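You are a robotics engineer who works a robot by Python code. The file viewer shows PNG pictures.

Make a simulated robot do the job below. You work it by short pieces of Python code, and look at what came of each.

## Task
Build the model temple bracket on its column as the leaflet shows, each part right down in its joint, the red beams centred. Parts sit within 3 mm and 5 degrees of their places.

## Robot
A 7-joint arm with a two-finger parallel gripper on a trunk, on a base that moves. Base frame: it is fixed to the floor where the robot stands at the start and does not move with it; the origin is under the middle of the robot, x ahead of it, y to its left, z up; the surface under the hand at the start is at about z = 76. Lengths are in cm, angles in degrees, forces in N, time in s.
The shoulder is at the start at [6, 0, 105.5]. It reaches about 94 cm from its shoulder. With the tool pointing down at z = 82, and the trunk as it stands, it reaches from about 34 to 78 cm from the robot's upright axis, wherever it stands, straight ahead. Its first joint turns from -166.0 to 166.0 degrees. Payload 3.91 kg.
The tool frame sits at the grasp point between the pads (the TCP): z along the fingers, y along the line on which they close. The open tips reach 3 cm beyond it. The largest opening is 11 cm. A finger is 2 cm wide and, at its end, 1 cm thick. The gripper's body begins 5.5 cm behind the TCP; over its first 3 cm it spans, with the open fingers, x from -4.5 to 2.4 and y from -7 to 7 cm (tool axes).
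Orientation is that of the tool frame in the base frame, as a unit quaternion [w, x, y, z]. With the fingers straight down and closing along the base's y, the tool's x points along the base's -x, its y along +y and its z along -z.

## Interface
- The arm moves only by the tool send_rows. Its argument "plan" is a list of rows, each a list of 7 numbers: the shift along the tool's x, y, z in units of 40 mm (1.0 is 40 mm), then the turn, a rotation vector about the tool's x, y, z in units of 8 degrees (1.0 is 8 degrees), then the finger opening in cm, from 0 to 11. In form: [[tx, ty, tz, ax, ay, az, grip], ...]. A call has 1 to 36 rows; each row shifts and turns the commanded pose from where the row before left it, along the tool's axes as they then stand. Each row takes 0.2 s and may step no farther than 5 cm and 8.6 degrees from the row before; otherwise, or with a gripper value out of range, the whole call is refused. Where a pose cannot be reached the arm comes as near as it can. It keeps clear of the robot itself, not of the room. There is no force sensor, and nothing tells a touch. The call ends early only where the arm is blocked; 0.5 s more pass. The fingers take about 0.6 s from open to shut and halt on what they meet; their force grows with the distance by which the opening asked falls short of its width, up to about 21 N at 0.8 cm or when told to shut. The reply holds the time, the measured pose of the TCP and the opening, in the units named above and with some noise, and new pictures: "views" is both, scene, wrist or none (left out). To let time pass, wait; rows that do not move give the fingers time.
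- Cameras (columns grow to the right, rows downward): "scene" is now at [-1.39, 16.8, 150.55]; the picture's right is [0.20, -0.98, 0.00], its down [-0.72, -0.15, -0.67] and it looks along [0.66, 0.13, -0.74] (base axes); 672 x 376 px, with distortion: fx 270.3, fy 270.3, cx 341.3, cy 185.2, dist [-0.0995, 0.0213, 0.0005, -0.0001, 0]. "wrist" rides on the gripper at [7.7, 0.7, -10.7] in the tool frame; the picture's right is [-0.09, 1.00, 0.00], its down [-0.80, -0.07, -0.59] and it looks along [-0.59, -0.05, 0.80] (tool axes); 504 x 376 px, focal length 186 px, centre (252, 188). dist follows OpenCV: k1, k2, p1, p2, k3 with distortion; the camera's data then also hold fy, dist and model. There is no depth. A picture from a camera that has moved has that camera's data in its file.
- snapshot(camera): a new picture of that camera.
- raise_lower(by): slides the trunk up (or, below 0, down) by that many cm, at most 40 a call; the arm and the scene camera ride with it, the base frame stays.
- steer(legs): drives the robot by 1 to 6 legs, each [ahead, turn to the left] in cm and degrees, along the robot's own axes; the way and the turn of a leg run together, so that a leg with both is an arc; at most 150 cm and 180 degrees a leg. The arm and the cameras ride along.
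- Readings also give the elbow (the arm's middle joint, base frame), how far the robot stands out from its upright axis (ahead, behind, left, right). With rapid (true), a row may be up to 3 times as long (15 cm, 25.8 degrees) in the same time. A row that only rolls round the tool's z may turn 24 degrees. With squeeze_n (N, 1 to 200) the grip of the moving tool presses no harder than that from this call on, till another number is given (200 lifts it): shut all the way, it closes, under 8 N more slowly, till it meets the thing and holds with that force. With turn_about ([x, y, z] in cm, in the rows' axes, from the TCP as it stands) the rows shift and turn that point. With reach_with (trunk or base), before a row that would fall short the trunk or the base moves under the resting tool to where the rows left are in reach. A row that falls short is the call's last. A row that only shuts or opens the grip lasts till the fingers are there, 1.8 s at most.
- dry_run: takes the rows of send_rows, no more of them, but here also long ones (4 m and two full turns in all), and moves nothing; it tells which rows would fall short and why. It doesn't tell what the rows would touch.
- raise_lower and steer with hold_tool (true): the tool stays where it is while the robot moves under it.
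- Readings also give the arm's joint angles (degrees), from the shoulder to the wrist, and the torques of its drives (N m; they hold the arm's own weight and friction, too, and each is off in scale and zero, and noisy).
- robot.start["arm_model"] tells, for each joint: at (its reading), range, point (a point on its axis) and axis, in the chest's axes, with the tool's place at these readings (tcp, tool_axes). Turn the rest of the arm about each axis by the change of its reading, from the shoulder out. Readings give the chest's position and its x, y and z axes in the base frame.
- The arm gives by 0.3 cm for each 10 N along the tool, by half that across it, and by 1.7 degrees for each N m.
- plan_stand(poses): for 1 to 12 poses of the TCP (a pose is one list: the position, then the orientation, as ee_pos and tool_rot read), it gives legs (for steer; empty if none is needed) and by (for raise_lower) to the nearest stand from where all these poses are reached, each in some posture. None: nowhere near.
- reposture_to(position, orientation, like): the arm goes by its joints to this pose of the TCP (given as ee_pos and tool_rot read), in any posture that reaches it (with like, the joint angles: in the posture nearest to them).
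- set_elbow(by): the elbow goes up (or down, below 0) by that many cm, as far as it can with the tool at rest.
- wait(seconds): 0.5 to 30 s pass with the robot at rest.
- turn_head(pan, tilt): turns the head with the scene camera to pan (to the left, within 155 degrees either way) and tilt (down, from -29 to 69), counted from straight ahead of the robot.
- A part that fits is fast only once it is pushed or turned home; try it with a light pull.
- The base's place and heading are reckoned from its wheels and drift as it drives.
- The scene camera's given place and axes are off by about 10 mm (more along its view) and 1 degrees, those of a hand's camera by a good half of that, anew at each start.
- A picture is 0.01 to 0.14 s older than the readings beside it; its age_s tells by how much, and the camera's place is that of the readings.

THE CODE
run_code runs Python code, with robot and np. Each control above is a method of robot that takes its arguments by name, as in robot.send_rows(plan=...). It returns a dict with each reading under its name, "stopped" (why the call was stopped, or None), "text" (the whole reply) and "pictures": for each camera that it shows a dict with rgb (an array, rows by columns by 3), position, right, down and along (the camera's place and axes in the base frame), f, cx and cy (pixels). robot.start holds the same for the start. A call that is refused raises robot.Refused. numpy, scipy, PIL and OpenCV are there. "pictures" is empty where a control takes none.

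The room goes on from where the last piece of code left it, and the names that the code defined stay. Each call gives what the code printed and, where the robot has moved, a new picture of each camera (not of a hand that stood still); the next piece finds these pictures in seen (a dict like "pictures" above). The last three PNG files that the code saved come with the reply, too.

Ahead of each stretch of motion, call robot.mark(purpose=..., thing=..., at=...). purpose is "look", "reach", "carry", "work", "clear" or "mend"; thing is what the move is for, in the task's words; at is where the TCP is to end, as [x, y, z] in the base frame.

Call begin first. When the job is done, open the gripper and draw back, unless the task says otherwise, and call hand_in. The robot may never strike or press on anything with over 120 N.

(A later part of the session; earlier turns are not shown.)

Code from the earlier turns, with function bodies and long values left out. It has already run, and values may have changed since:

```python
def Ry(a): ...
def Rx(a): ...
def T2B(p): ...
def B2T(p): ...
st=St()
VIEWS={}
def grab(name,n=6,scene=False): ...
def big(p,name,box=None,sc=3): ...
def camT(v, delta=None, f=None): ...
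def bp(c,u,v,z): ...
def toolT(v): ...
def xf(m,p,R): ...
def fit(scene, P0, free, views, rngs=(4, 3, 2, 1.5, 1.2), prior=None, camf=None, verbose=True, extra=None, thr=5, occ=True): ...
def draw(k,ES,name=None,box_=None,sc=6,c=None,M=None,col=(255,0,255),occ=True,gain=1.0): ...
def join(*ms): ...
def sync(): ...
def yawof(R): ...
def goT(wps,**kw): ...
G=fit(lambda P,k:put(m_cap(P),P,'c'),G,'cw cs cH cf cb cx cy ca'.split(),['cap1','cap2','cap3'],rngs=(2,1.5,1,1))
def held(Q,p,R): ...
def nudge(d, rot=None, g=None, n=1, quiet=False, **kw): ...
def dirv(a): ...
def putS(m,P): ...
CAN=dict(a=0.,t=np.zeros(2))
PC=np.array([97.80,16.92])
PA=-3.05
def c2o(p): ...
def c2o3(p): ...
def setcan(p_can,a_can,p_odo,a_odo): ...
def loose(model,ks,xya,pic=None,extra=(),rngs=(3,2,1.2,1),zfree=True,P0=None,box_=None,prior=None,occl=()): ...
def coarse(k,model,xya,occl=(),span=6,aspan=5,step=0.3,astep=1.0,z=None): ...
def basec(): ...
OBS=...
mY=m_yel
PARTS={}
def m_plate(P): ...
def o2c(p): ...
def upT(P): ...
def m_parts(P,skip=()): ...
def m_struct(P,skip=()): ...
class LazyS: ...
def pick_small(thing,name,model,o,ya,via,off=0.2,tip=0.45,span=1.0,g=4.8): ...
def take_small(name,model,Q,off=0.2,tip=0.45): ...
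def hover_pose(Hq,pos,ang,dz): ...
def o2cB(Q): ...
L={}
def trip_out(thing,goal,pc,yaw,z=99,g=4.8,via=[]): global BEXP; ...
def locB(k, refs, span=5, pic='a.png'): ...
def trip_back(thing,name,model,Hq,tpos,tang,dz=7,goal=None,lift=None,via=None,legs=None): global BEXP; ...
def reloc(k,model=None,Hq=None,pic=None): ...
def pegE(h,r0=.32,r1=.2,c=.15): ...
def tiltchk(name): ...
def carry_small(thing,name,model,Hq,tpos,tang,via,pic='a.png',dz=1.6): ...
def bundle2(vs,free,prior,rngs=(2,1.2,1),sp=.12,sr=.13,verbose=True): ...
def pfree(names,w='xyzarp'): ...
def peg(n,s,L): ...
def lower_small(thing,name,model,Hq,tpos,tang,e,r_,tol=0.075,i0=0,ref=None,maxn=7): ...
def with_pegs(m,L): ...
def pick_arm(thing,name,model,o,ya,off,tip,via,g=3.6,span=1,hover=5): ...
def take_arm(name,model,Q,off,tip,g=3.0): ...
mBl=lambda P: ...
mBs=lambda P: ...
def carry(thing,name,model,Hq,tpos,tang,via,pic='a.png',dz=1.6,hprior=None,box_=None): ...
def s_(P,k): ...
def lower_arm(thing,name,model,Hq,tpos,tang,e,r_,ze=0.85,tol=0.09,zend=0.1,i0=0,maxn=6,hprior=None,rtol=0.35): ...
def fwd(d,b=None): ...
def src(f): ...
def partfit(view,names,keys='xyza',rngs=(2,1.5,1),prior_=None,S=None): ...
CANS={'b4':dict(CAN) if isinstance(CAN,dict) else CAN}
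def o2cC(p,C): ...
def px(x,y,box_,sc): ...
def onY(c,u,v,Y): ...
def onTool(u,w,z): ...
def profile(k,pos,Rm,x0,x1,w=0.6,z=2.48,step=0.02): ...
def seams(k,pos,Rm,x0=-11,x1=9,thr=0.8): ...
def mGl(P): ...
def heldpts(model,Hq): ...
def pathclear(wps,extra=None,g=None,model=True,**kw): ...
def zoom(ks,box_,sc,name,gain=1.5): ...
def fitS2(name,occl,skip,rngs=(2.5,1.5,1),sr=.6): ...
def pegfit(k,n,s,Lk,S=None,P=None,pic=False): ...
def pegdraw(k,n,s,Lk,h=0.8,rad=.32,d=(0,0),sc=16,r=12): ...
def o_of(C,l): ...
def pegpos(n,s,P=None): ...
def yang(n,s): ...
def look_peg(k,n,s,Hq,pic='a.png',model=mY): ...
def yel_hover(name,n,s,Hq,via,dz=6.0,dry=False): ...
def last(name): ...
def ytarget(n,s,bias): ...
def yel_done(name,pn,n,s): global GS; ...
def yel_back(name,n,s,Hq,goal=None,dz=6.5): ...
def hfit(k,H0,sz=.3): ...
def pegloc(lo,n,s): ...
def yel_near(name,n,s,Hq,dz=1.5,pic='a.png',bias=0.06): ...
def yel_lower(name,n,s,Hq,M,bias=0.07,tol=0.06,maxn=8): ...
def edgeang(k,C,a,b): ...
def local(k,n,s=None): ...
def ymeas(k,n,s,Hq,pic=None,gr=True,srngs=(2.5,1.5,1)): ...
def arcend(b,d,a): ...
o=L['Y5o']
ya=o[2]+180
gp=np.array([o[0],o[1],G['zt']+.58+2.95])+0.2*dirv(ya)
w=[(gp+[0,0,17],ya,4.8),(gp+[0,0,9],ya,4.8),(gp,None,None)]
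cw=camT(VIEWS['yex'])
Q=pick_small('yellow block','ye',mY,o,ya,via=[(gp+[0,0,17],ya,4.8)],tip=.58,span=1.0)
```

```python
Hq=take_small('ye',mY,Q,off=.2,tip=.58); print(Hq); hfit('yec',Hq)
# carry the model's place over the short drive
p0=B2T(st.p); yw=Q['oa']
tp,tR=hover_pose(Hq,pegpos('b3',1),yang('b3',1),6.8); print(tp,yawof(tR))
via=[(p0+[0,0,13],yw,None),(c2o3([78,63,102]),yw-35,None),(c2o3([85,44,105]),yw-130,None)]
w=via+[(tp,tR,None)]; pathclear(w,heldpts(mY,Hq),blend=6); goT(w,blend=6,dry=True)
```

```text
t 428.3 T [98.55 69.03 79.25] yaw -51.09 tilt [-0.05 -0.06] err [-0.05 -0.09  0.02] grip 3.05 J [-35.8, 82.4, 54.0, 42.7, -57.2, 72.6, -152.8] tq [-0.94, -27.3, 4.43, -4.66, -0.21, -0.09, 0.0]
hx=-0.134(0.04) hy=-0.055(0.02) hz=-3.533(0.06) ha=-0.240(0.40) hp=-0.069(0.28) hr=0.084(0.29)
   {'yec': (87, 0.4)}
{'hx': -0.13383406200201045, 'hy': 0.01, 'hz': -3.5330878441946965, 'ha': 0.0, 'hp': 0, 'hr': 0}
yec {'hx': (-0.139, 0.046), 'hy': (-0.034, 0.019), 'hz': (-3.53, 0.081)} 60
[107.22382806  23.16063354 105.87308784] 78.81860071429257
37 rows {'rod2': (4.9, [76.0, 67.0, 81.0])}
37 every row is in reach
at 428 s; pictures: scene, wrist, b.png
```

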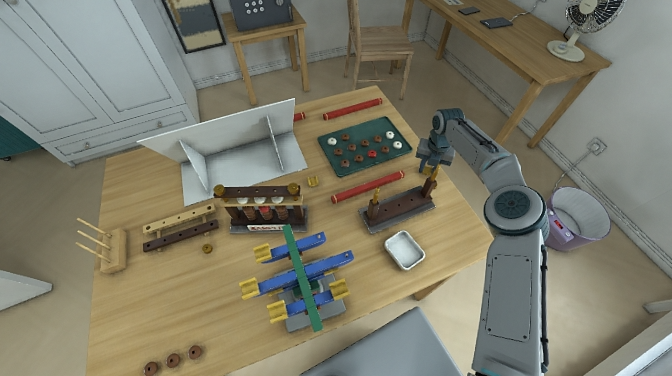

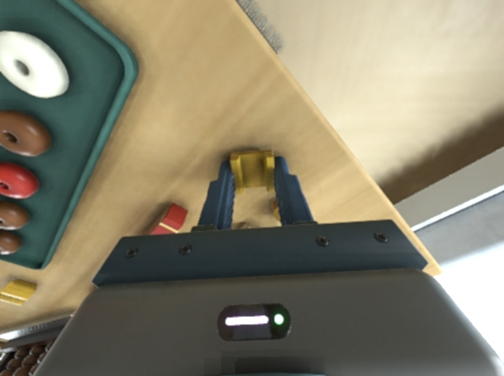

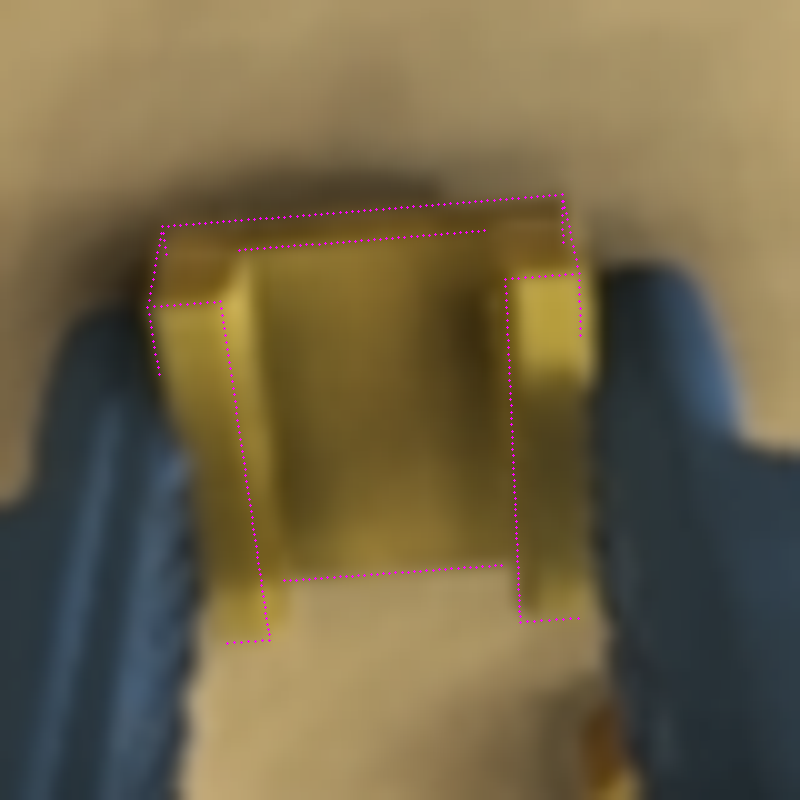

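```python
robot.mark(purpose='carry',thing='yellow block',at=list(T2B(tp-[0,0,6.8])))
r=goT(w,blend=6,wmax=8.2); assert not r['stopped']
BEXP=basec()
grab('yeh'); S=reloc('yeh',mY,Hq); look_peg('yeh','b3',1,Hq); hfit('yeh',Hq)
_=partfit('yeh',['b3','b4'],'xyzar',S=VIEWS['yeh']['S'])
```

```text
t 435.5 T [107.48  23.26 105.82] yaw 79.10 tilt [0.02 0.19] err [ 0.26  0.1  -0.06] grip 3.05 J [-64.5, 13.8, 32.2, 110.3, -8.8, 58.3, 106.7] tq [-0.52, -11.52, 0.82, -8.43, -0.08, 0.08, -0.02]
coarse [  7.23 111.95  15.77 -12.15]
px=111.927(0.02) py=15.914(0.02) pa=-11.774(0.22) zt=75.913(0.01) sr=-0.125(0.09) sp=0.097(0.09) wx=0.028(0.02) wy=0.049(0.02) wa=0.442(0.22)
   {'yeh': (836, 0.45)}
CAN -8.72 [12.69 14.02]
base canonical [135.78  22.71  93.92]
col [111.93, 15.9, -11.67, 75.92, -0.07, 0.11, 0.02, 0.07, 0.35] 842
b2 {'x': (0.0, 0.01), 'y': (-0.12, 0.02), 'a': (90.03, 0.1)} 88
b3 {'x': (-5.98, 0.01), 'y': (-0.13, 0.01), 'a': (89.69, 0.11)} 140
b4 {'x': (6.03, 0.01), 'y': (-0.1, 0.02), 'a': (88.58, 0.2)} 64
g2 {'x': (0.05, 0.02), 'y': (-0.07, 0.01), 'a': (180.2, 0.07)} 88
peg seen (array([ 0.05, -0.03]), array([-5.93,  5.93]), array([253., 134.])) model [-5.97  5.87 19.84]
yeh {'hx': (-0.046, 0.045), 'hy': (-0.004, 0.02), 'hz': (-3.665, 0.083)} 53
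b3 {'x': (-5.98, 0.01), 'y': (-0.17, 0.04), 'z': (17.48, 0.1), 'a': (89.71, 0.11), 'r': (-0.82, 0.67)} 140
b4 {'x': (6.02, 0.11), 'y': (-0.1, 0.04), 'z': (17.36, 0.17), 'a': (88.63, 0.6), 'r': (0.08, 0.91)} 64
at 436 s; pictures: scene, wrist, a.png, b.png
```

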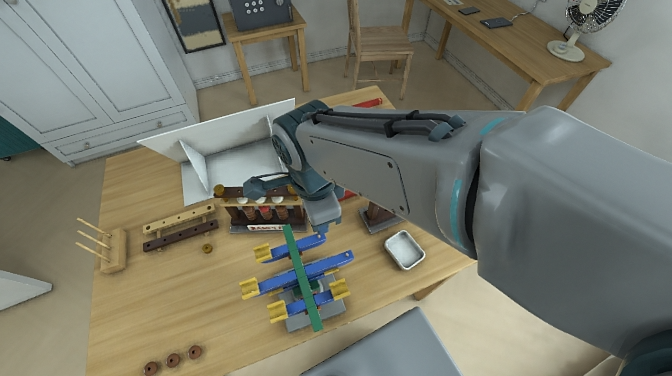

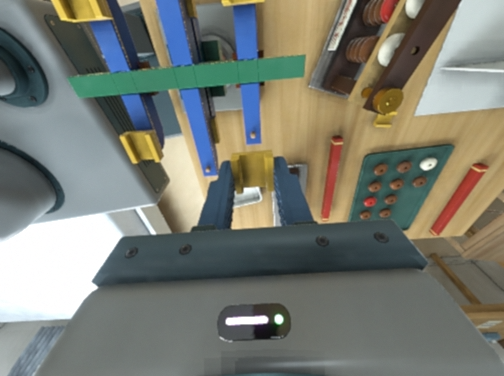

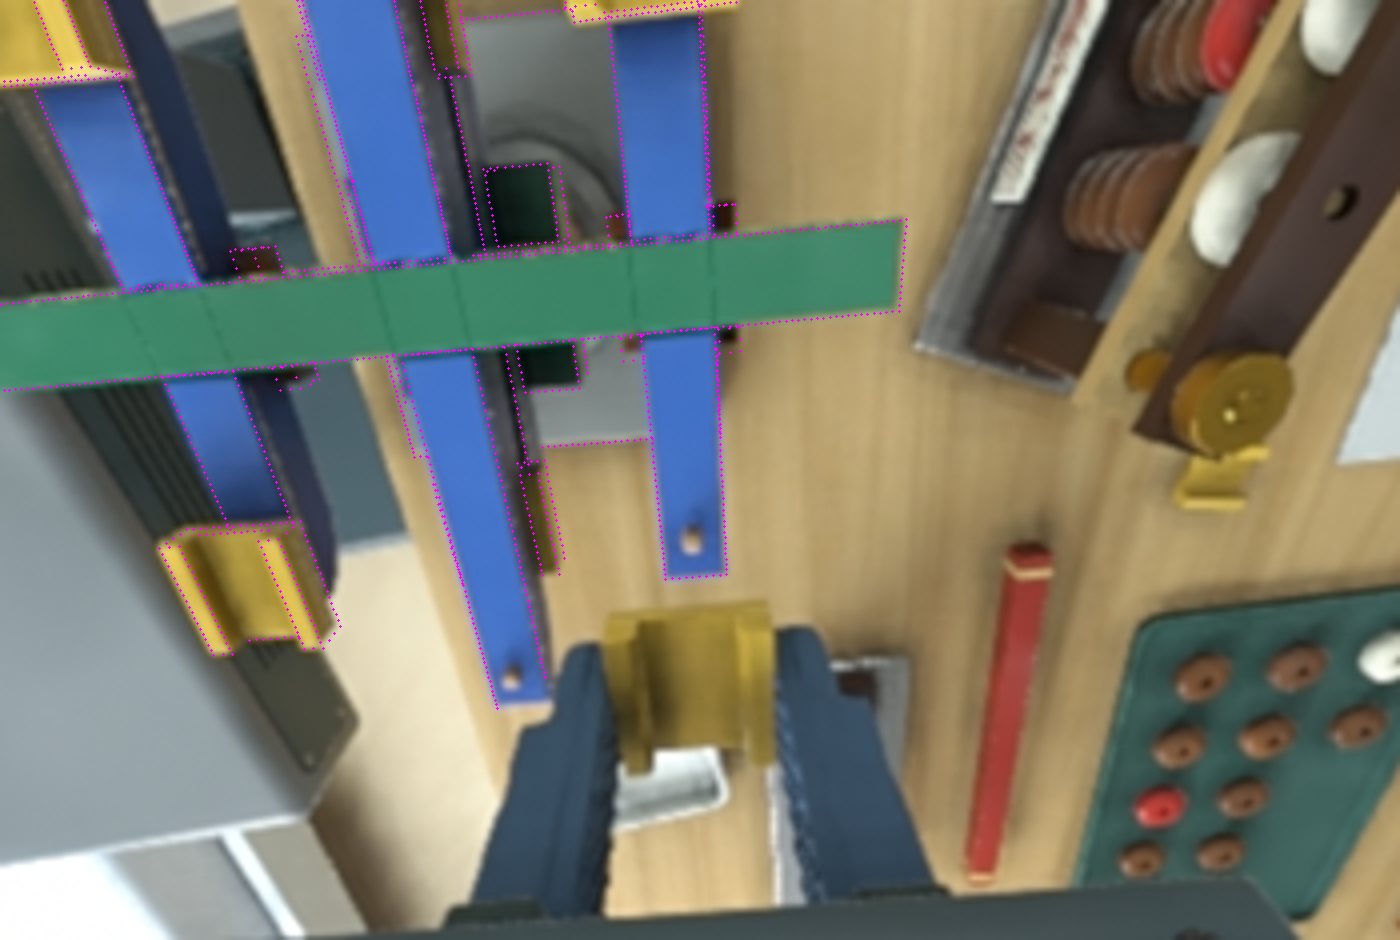

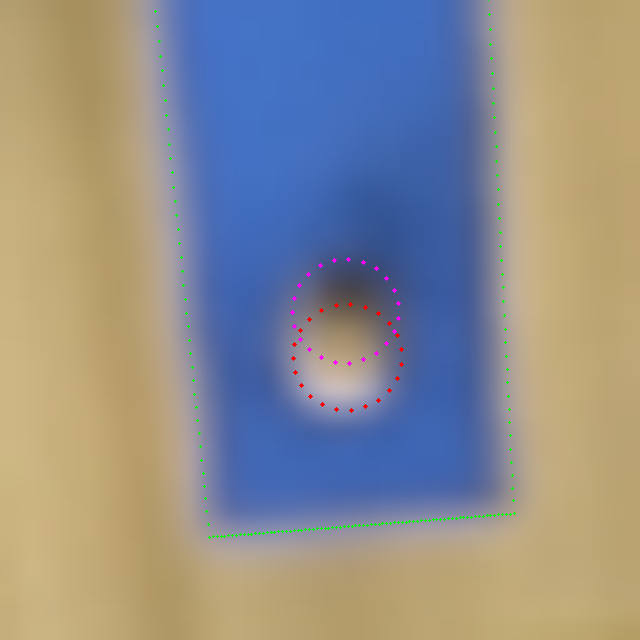

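```python
Hq.update(hz=-3.55,hx=-0.115,hy=0.005); G.update(b3_a=89.8,b3_y=-0.125,b4_a=89.1,g2_x=0.0)
M=yel_near('yem','b3',1,Hq,bias=0.06,dz=1.55)
assert abs(M['es'][0])<0.4 and abs(M['es'][1])<0.4 and 1<M['es'][2]<2
ok,M=yel_lower('yel','b3',1,Hq,M,bias=0.07); print(ok)
M=ymeas(M['k'],'b3',1,Hq,'a.png',gr=False)
```

```text
hand [-0.11, 0.0, -3.54, 0.05, -0.06, 0.01] 72 | col [111.84, 15.81, -11.95, 75.91, 0.0, -0.14, -0.01, 0.1, 0.49] 843 
   ERR [-0.06  0.14  1.28] rot [ 0.21 -0.03  0.33] tq [-1.1, -13.3, 0.42, -7.32]
   arm [-5.99, -0.12, 89.86] tilt [0.25 0.21] 843 | off peg: x -0.07 out 0.12 z 1.28
 hand [-0.11, 0.0, -3.54, 0.03, -0.06, 0.01] 75 | col [111.88, 15.77, -11.76, 76.02, 0.0, -0.1, -0.01, 0.1, 0.31] 857 
   ERR [0.   0.03 1.05] rot [-0.26  0.21 -0.2 ] tq [-0.71, -12.29, 0.38, -7.28]
   arm [-5.98, -0.13, 89.83] tilt [0.23 0.25] 860 | off peg: x 0.01 out 0.04 z 1.05
 hand [-0.11, 0.0, -3.54, 0.02, -0.07, 0.01] 76 | col [111.95, 15.84, -11.68, 75.87, 0.16, -0.15, -0.04, 0.13, 0.29] 845 
   ERR [-0.06  0.06  0.38] rot [-0.27  0.15 -0.17] tq [-0.72, -13.61, 0.53, -7.12]
   arm [-5.99, -0.14, 89.81] tilt [0.3  0.45] 851 | off peg: x -0.05 out 0.06 z 0.38
 hand [-0.11, 0.0, -3.54, 0.02, -0.07, 0.01] 78 | col [112.01, 15.79, -11.91, 75.95, 0.02, -0.09, -0.03, 0.12, 0.52] 834 
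   ERR [-0.02  0.04  0.29] rot [-0.17  0.15 -0.22] tq [-1.18, -13.29, 1.04, -7.08]
   arm [-5.97, -0.13, 89.72] tilt [0.13 0.12] 844 | off peg: x -0.04 out 0.04 z 0.29
 hand [-0.11, 0.0, -3.54, 0.03, -0.06, 0.01] 78 | col [111.9, 15.81, -11.35, 75.99, 0.05, 0.05, -0.04, 0.1, 1.27] 769 
   ERR [0.18 0.01 0.1 ] rot [-0.16  0.09 -1.61] tq [-1.71, -12.53, 1.24, -6.13]
   arm [-5.93, -0.16, 89.48] tilt [-0.39  0.03] 817 | off peg: x 0.10 out 0.08 z 0.10
CONTACT?
False
 hand [-0.11, 0.0, -3.54, 0.03, -0.06, 0.01] 78 | col [111.9, 15.81, -11.35, 75.99, 0.05, 0.05, -0.04, 0.1, 1.27] 769 
   ERR [0.18 0.01 0.1 ] rot [-0.16  0.09 -1.61] tq [-1.71, -12.53, 1.24, -6.13]
   arm [-5.93, -0.16, 89.48] tilt [-0.39  0.03] 817 | off peg: x 0.10 out 0.08 z 0.10
at 441 s; pictures: scene, wrist, a.png
```

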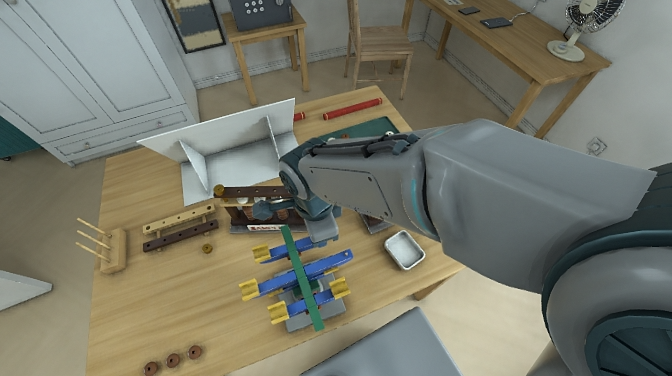

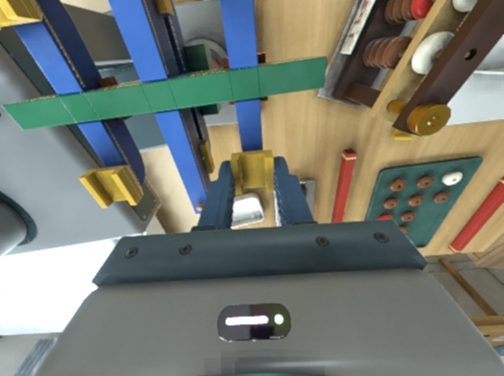

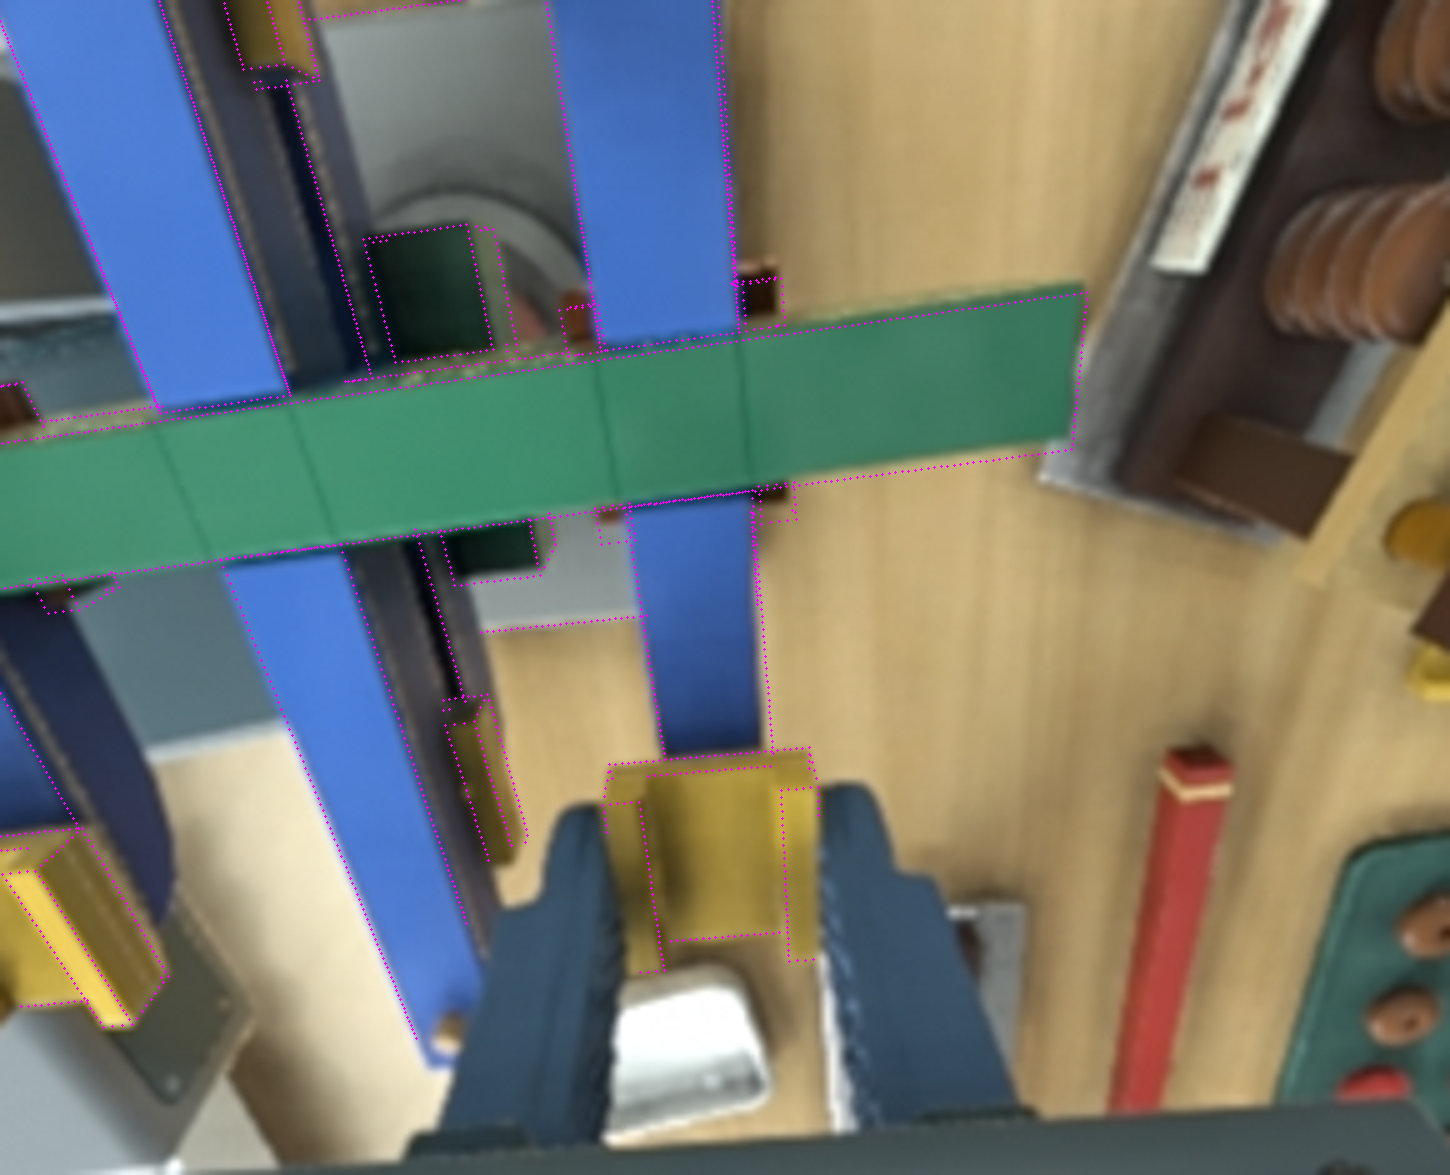

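```python
def fitW(name,rngs=(4,2.5,1.5,1),P0=None):
    v=VIEWS[name]; P0=dict(G,**{f:v['S'][f] for f in('px','py','pa','zt','wa')},sr=0.,sp=0.,wr=0.,wp=0.,wx=0.,wy=0.); pl=m_plate(P0); up=m_parts(P0,[n for n in PARTS if n not in v.get('parts',PARTS)]); pv=np.array([0,0,11.])
    def s(P,k):
        R=Rx(P['wr'])@Ry(P['wp']); u=xf((up[0],[]),pv-R@pv,R)
        return putS(join(pl,xf(u,*upT(P))),P)[0],LazyS(P,pl,up,v.get('occ',()))
    Q=fit(s,P0,'px py pa zt sr sp wa wx wy wr wp'.split(),[name],rngs=rngs,prior=dict(sr=.2,sp=.2,wa=3,wx=.1,wy=.1,wr=1,wp=1),verbose=False)
    print(name,{k:round(Q[k],2) for k in 'px py pa zt sr sp wa wx wy wr wp'.split()},'pa+wa %.2f'%(Q['pa']+Q['wa']),'sd wa %.2f'%fit.sd['wa'],len(fit.M[name]['ei'])); return Q
for k in('yeh','yem','yel2','yel3','yel4'): Q=fitW(k)
print([VIEWS[k]['meas'] for k in('yel3','yel4')]); print([ (toolT(VIEWS[k])[0].round(2),round(yawof(toolT(VIEWS[k])[1]),2)) for k in('yel1','yel2','yel3','yel4')])
zoom(['yel3','yel4'],(150,40,340,230),4,'a.png',1.3)
```

```text
yeh {'px': 111.93, 'py': 15.88, 'pa': -11.65, 'zt': 75.94, 'sr': -0.04, 'sp': 0.1, 'wa': 0.39, 'wx': -0.0, 'wy': 0.11, 'wr': 0.13, 'wp': 0.09} pa+wa -11.26 sd wa 0.23 858
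yem {'px': 111.83, 'py': 15.8, 'pa': -11.2, 'zt': 76.01, 'sr': -0.09, 'sp': -0.03, 'wa': -0.08, 'wx': -0.12, 'wy': 0.12, 'wr': 0.16, 'wp': 0.54} pa+wa -11.28 sd wa 0.59 824
yel2 {'px': 111.85, 'py': 15.87, 'pa': -12.85, 'zt': 75.97, 'sr': -0.09, 'sp': -0.01, 'wa': 1.64, 'wx': -0.07, 'wy': 0.12, 'wr': 0.28, 'wp': 0.62} pa+wa -11.22 sd wa 0.71 793
yel3 {'px': 112.02, 'py': 15.78, 'pa': -11.9, 'zt': 76.01, 'sr': -0.09, 'sp': -0.03, 'wa': 0.58, 'wx': -0.11, 'wy': 0.12, 'wr': 0.11, 'wp': 0.33} pa+wa -11.33 sd wa 0.23 820
yel4 {'px': 111.9, 'py': 15.82, 'pa': -11.54, 'zt': 76.01, 'sr': -0.03, 'sp': 0.01, 'wa': 1.65, 'wx': -0.0, 'wy': 0.03, 'wr': -0.26, 'wp': -0.03} pa+wa -9.89 sd wa 0.20 808
[(array([95.92, 53.5 , 99.57]), array([[ 0.08899761, -0.99603109, -0.00122366],
       [-0.99602309, -0.08899162, -0.00430082],
       [ 0.00417486,  0.00160156, -0.99999   ]])), (array([95.89, 53.35, 99.38]), array([[ 0.0889987 , -0.99602808, -0.00269926],
       [-0.99602808, -0.08899071, -0.00295119],
       [ 0.00269926,  0.00295119, -0.999992  ]]))]
[(array([107.25,  22.95, 100.44]), np.float64(78.11)), (array([107.21,  23.06,  99.64]), np.float64(78.22)), (array([107.32,  22.99,  99.62]), np.float64(78.17)), (array([107.26,  22.85,  99.48]), np.float64(78.08))]
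at 441 s; pictures: a.png
```

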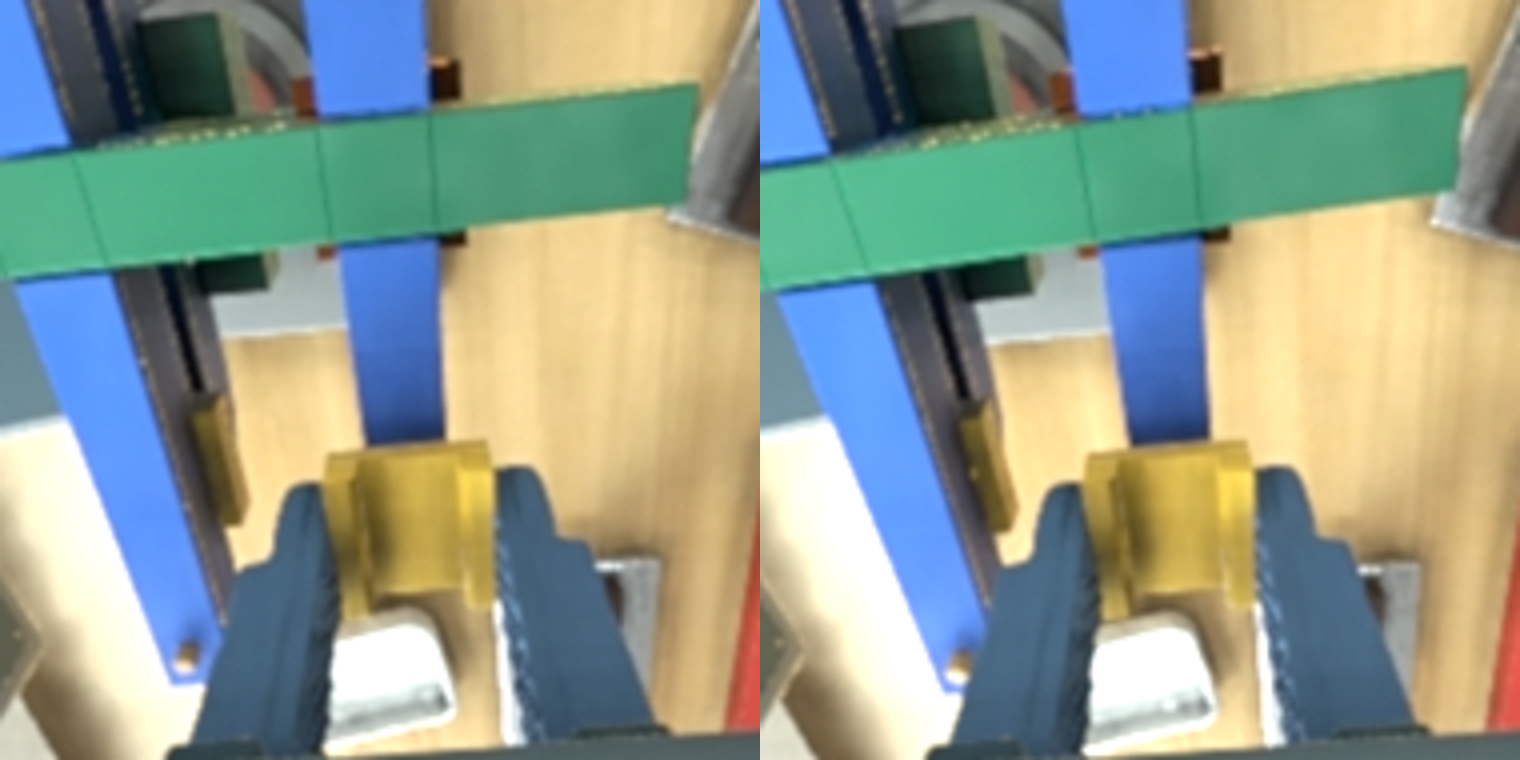

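```python
robot.mark(purpose='mend',thing='yellow block',at=list(st.p+T2B([0.25,0.17,0])))
def wmeas(k,model,Hq):
    v=grab(k,n=5); p,R=toolT(v); v['occ']=xf(model(G),*held(Hq,p,R))[1] if model else []; v['parts']=list(PARTS); v['S']=dict(G)
    Q=fitW(k); return Q
G['wa']=1.2
nudge([0.23,0.16,0.0],n=2,quiet=True)
Q=wmeas('yew',mY,Hq); G['wa']=Q['pa']+Q['wa']-G['pa']
M=ymeas('yew','b3',1,Hq,'a.png',gr=False)
```

```text
yew {'px': 111.51, 'py': 15.85, 'pa': -13.31, 'zt': 76.07, 'sr': -0.02, 'sp': 0.09, 'wa': 2.38, 'wx': 0.15, 'wy': 0.03, 'wr': -0.34, 'wp': 0.15} pa+wa -10.93 sd wa 0.56 758
 hand [-0.11, 0.0, -3.54, 0.04, -0.08, 0.01] 79 | col [111.76, 15.8, -11.27, 75.95, -0.17, 0.16, 0.01, 0.07, 0.33] 692 
   ERR [0.26 0.1  0.18] rot [-0.01 -0.05 -0.76] tq [-0.62, -12.82, 0.73, -7.12]
   arm [-5.95, -0.12, 88.81] tilt [-0.44  0.15] 780 | off peg: x 0.11 out 0.14 z 0.18
at 441 s; pictures: scene, wrist, a.png
```

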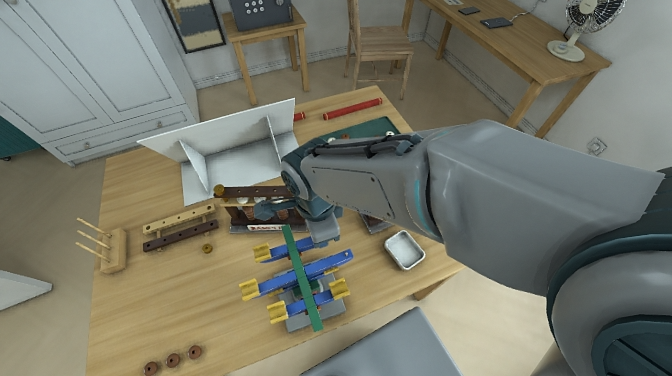

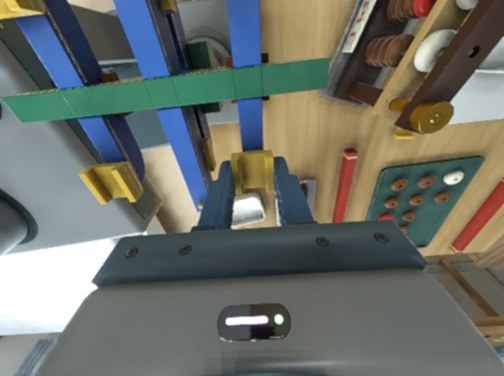

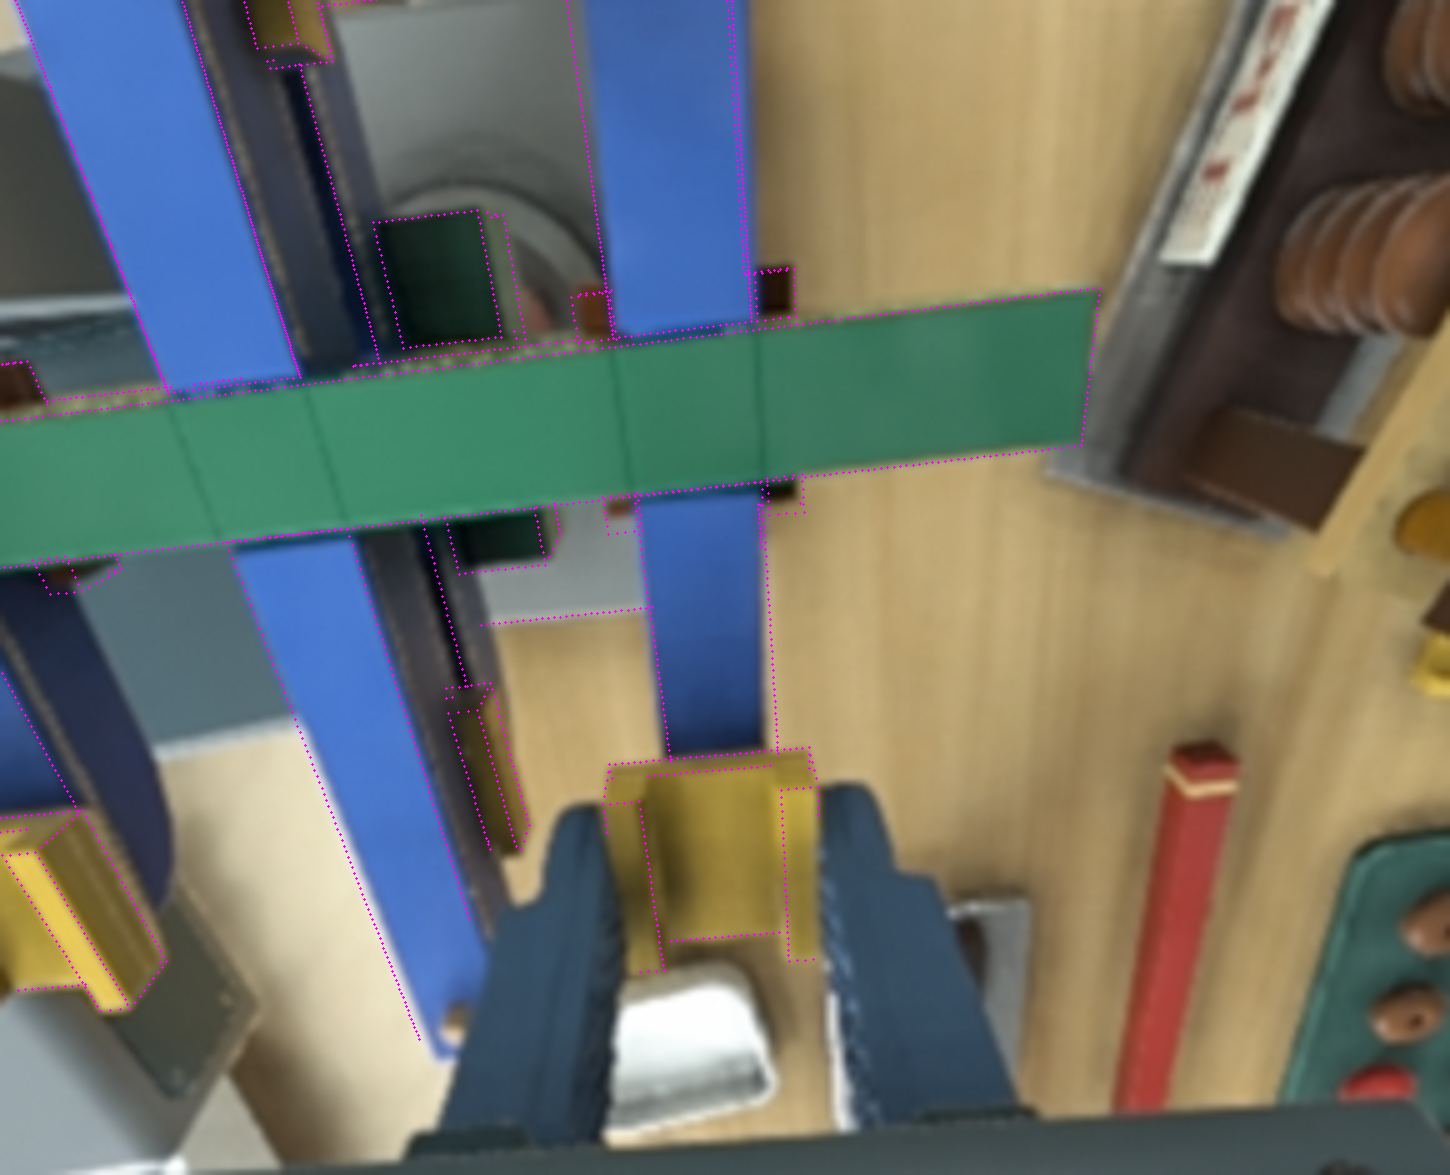

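```python
G.update(b3_a=88.8,b3_x=-5.96,wa=0.75,pa=-11.68); pp=pegpos('b3',-1); G.update(y6_x=pp[0],y6_y=pp[1]-0.03,y6_a=G['y6_a']-1.1)
yel_done('yek','y7','b3',1); Q=fitW('yek')
```

```text
col [111.87, 15.74, -10.97, 76.02, -0.13, -0.01, -0.0, 0.06, 0.3] SITS {'ex': (0.16, 0.03), 'ey': (0.15, 0.05), 'ez': (-0.24, 0.11), 'ea': (1.81, 0.69), 'er': (-0.22, 0.86), 'ep': (0.46, 0.9)} 91
(array([-0.43714645, -0.1507163 ]), 869)
b2 {'x': (-0.01, 0.01), 'y': (-0.12, 0.01), 'a': (90.58, 0.1)} 82
b3 {'x': (-5.95, 0.01), 'y': (-0.11, 0.01), 'a': (87.93, 0.12)} 134
b4 {'x': (6.01, 0.01), 'y': (-0.14, 0.01), 'a': (89.08, 0.18)} 71
g2 {'x': (0.11, 0.02), 'y': (-0.08, 0.01), 'a': (179.91, 0.06)} 96
yek {'px': 111.89, 'py': 15.8, 'pa': -10.67, 'zt': 75.99, 'sr': -0.03, 'sp': 0.02, 'wa': -0.04, 'wx': 0.03, 'wy': -0.04, 'wr': -0.29, 'wp': -0.25} pa+wa -10.71 sd wa 0.23 959
at 443 s; pictures: scene, wrist, a.png
```

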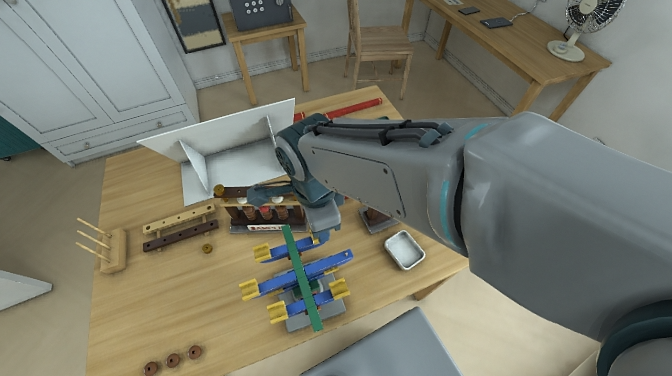

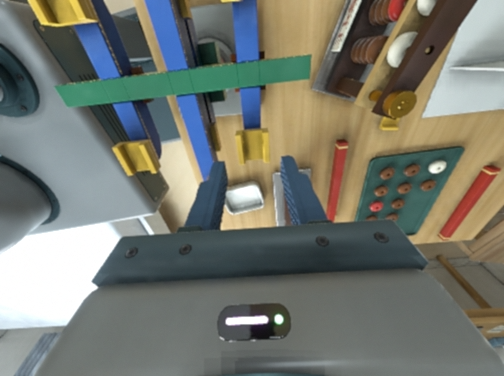

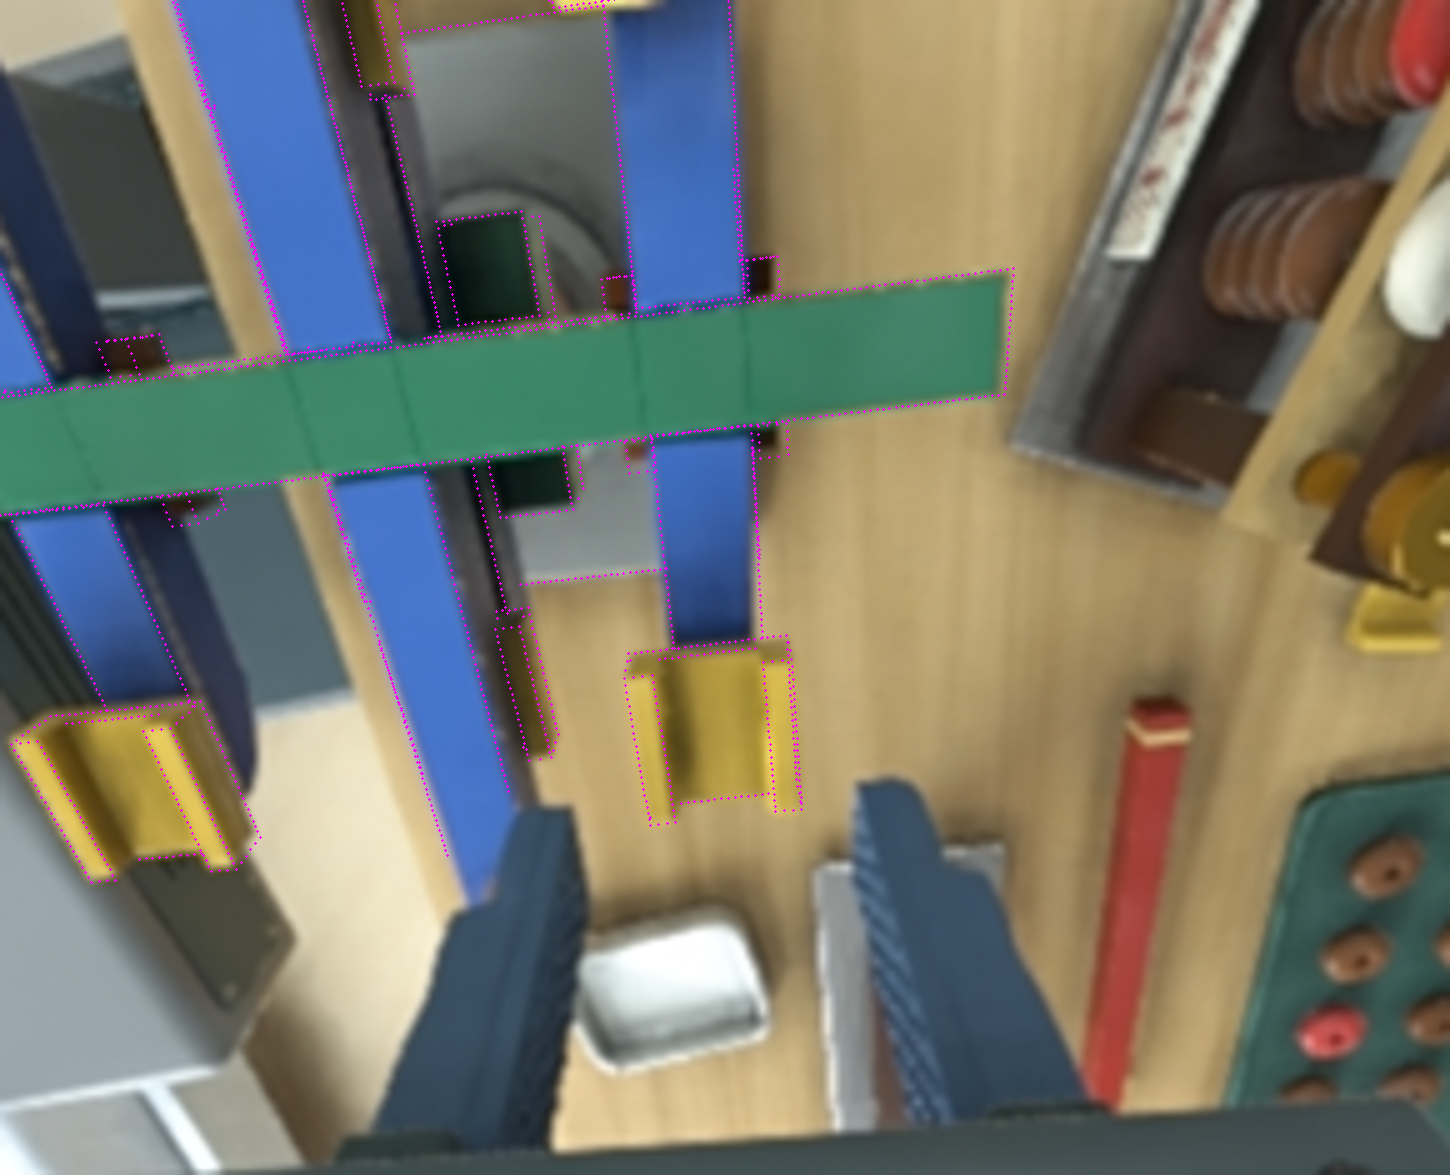

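```python
def platefit(k,rngs=(3,2,1),pic=None):
    v=VIEWS[k]; S=v['S']; P0=dict(G,**{f:S[f] for f in('px','py','pa','zt','wa','wx','wy')},sr=0.,sp=0.); pl=m_plate(P0)
    occ=putS(m_struct(P0),P0)[1][len(pl[1]):]+list(v.get('occ',()))
    def s(P,kk): a=putS(pl,P); return a[0],a[1]+occ
    Q=fit(s,P0,'px py pa zt'.split(),[k],rngs=rngs,prior=dict(px=.3,py=.3,zt=.15),verbose=False)
    print(k,{f:(round(Q[f],2),round(float(fit.sd[f]),2)) for f in 'px py pa zt'.split()},len(fit.M[k]['ei']))
    if pic: draw(k,s(Q,k),pic,M=fit.M)
    return Q
G.update(b3_a=87.95,b3_x=-5.95,b2_a=90.5,g2_x=0.05); pp=pegpos('b3',-1); G.update(y6_x=pp[0],y6_y=pp[1]-0.03,y6_a=268.5); pp=pegpos('b3',1); G.update(y7_x=pp[0],y7_y=pp[1]+0.04)
for k in('yeh','yem','yel3','yel4','yew'): platefit(k)
platefit('yek',pic='a.png')
big(VIEWS['yek'],'b.png',(150,0,290,150),9)
```

```text
yeh {'px': (111.89, 0.02), 'py': (15.86, 0.02), 'pa': (-11.98, 0.23), 'zt': (75.73, 0.07)} 83
yem {'px': (111.88, 0.02), 'py': (15.77, 0.05), 'pa': (-11.92, 0.22), 'zt': (75.91, 0.15)} 50
yel3 {'px': (112.03, 0.02), 'py': (15.76, 0.05), 'pa': (-12.01, 0.2), 'zt': (75.95, 0.15)} 50
yel4 {'px': (111.9, 0.02), 'py': (15.81, 0.05), 'pa': (-11.56, 0.2), 'zt': (76.01, 0.13)} 52
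yew {'px': (111.49, 0.02), 'py': (15.87, 0.05), 'pa': (-13.36, 0.18), 'zt': (75.96, 0.15)} 51
yek {'px': (111.95, 0.03), 'py': (15.78, 0.02), 'pa': (-10.71, 0.21), 'zt': (75.85, 0.08)} 84
at 443 s; pictures: a.png, b.png
```

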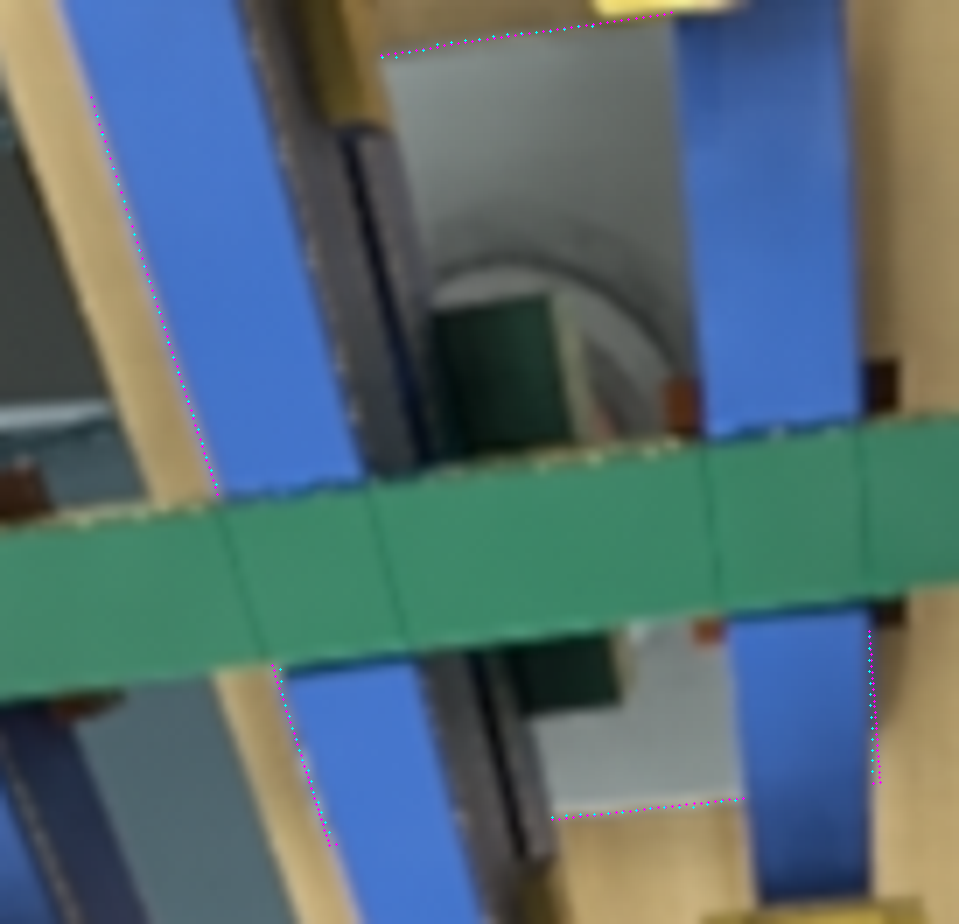

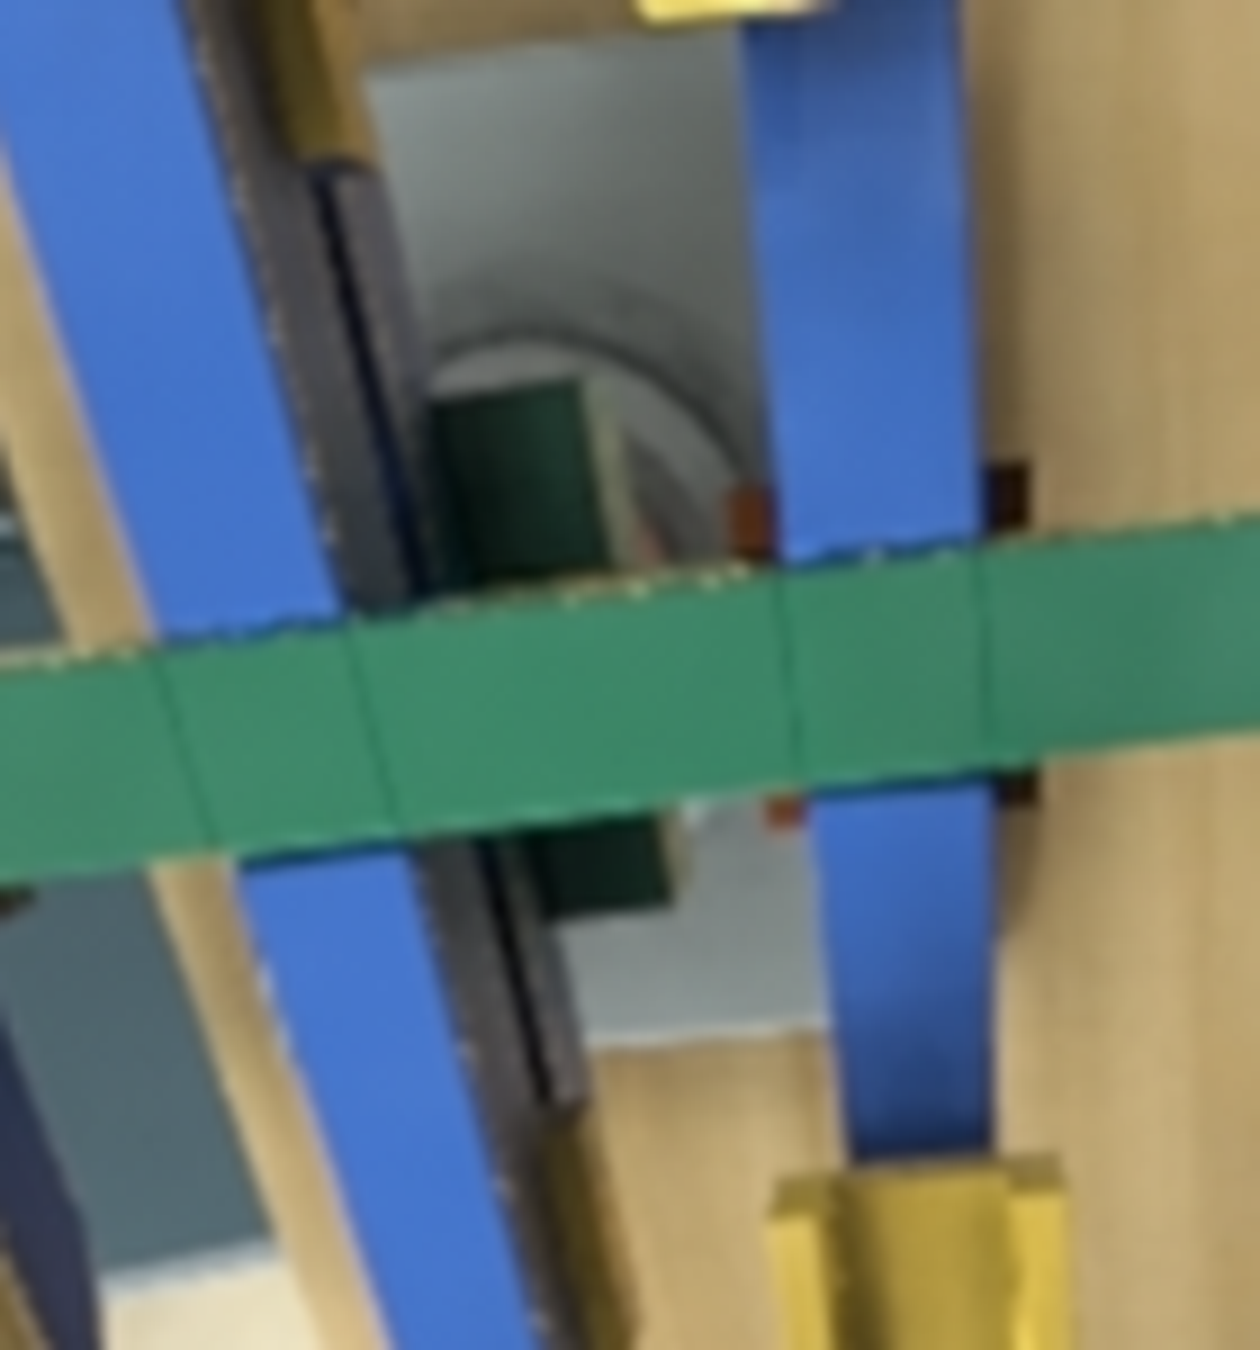

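```python
G.update(pa=-12.05,wa=1.35,px=111.93,py=15.82,wx=0.,wy=0.03); setcan(PC,PA,[G['px'],G['py']],G['pa'])
for k in('yeh','yew'):
    x=coarse(k,mY(G),tuple(L['Y6o']),span=1,aspan=8,step=.1,astep=1)
x=coarse('yea',mY(G),tuple(L['Y6o']),span=1,aspan=8,step=.1,astep=1); Q=loose(mY,['yea','yec','yex'],x,rngs=(1.5,1),zfree=False)
o=np.array([Q['ox'],Q['oy'],Q['oa']]); print(o2c(o))
sync(); ya=o[2]+180+5
gp=np.array([o[0],o[1],G['zt']+.58+2.95])+0.2*dirv(ya)
via=[(c2o3([74,31,103]),ya-20,4.8),(gp+[0,0,17],ya,4.8)]
w=via+[(gp+[0,0,9],ya,4.8),(gp,None,None)]; pathclear(w); goT(w,dry=True)
cw=camT(VIEWS['yek']); 
for nm,u,v,z in[('nut top',402,104,93.8),('bar corner',372.5,111,92.3),('beam corner',355,103.5,87)]: print(nm,o2cC(bp(cw,u,v,z),CAN).round(1))
print(np.array(OBS['abacus']).round(1))
```

```text
CAN -9.0 [12.69 14.41]
coarse [  6.89  81.67  34.37 -15.82]
coarse [  4.77  82.07  35.67 -22.82]
coarse [  0.    80.77  33.77 -23.82]
ox=80.757(0.11) oy=34.137(0.10) oa=-35.552(4.61)
   {'yex': (24, 0.41)}
[ 64.14575884  30.1354254  -26.55241965]
17 rows {'model': (3.2, [89.0, 25.0, 104.0]), 'leaf': (2.5, [64.0, 30.0, 79.0]), 'abacus': (2.1, [64.0, 30.0, 82.0]), 'beads': (3.1, [64.0, 30.0, 79.0])}
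17 every row is in reach
nut top [76.3 22.  93.8]
bar corner [78.3 22.8 92.3]
beam corner [77.8 23.2 87. ]
[[69.2  2.2 75.7]
 [69.2  2.2 93.8]
 [66.6  3.3 75.7]
 [66.6  3.3 93.8]
 [77.8 23.1 75.7]
 [77.8 23.1 93.8]
 [75.2 24.2 75.7]
 [75.2 24.2 93.8]]
at 443 s; pictures: scene, wrist
```

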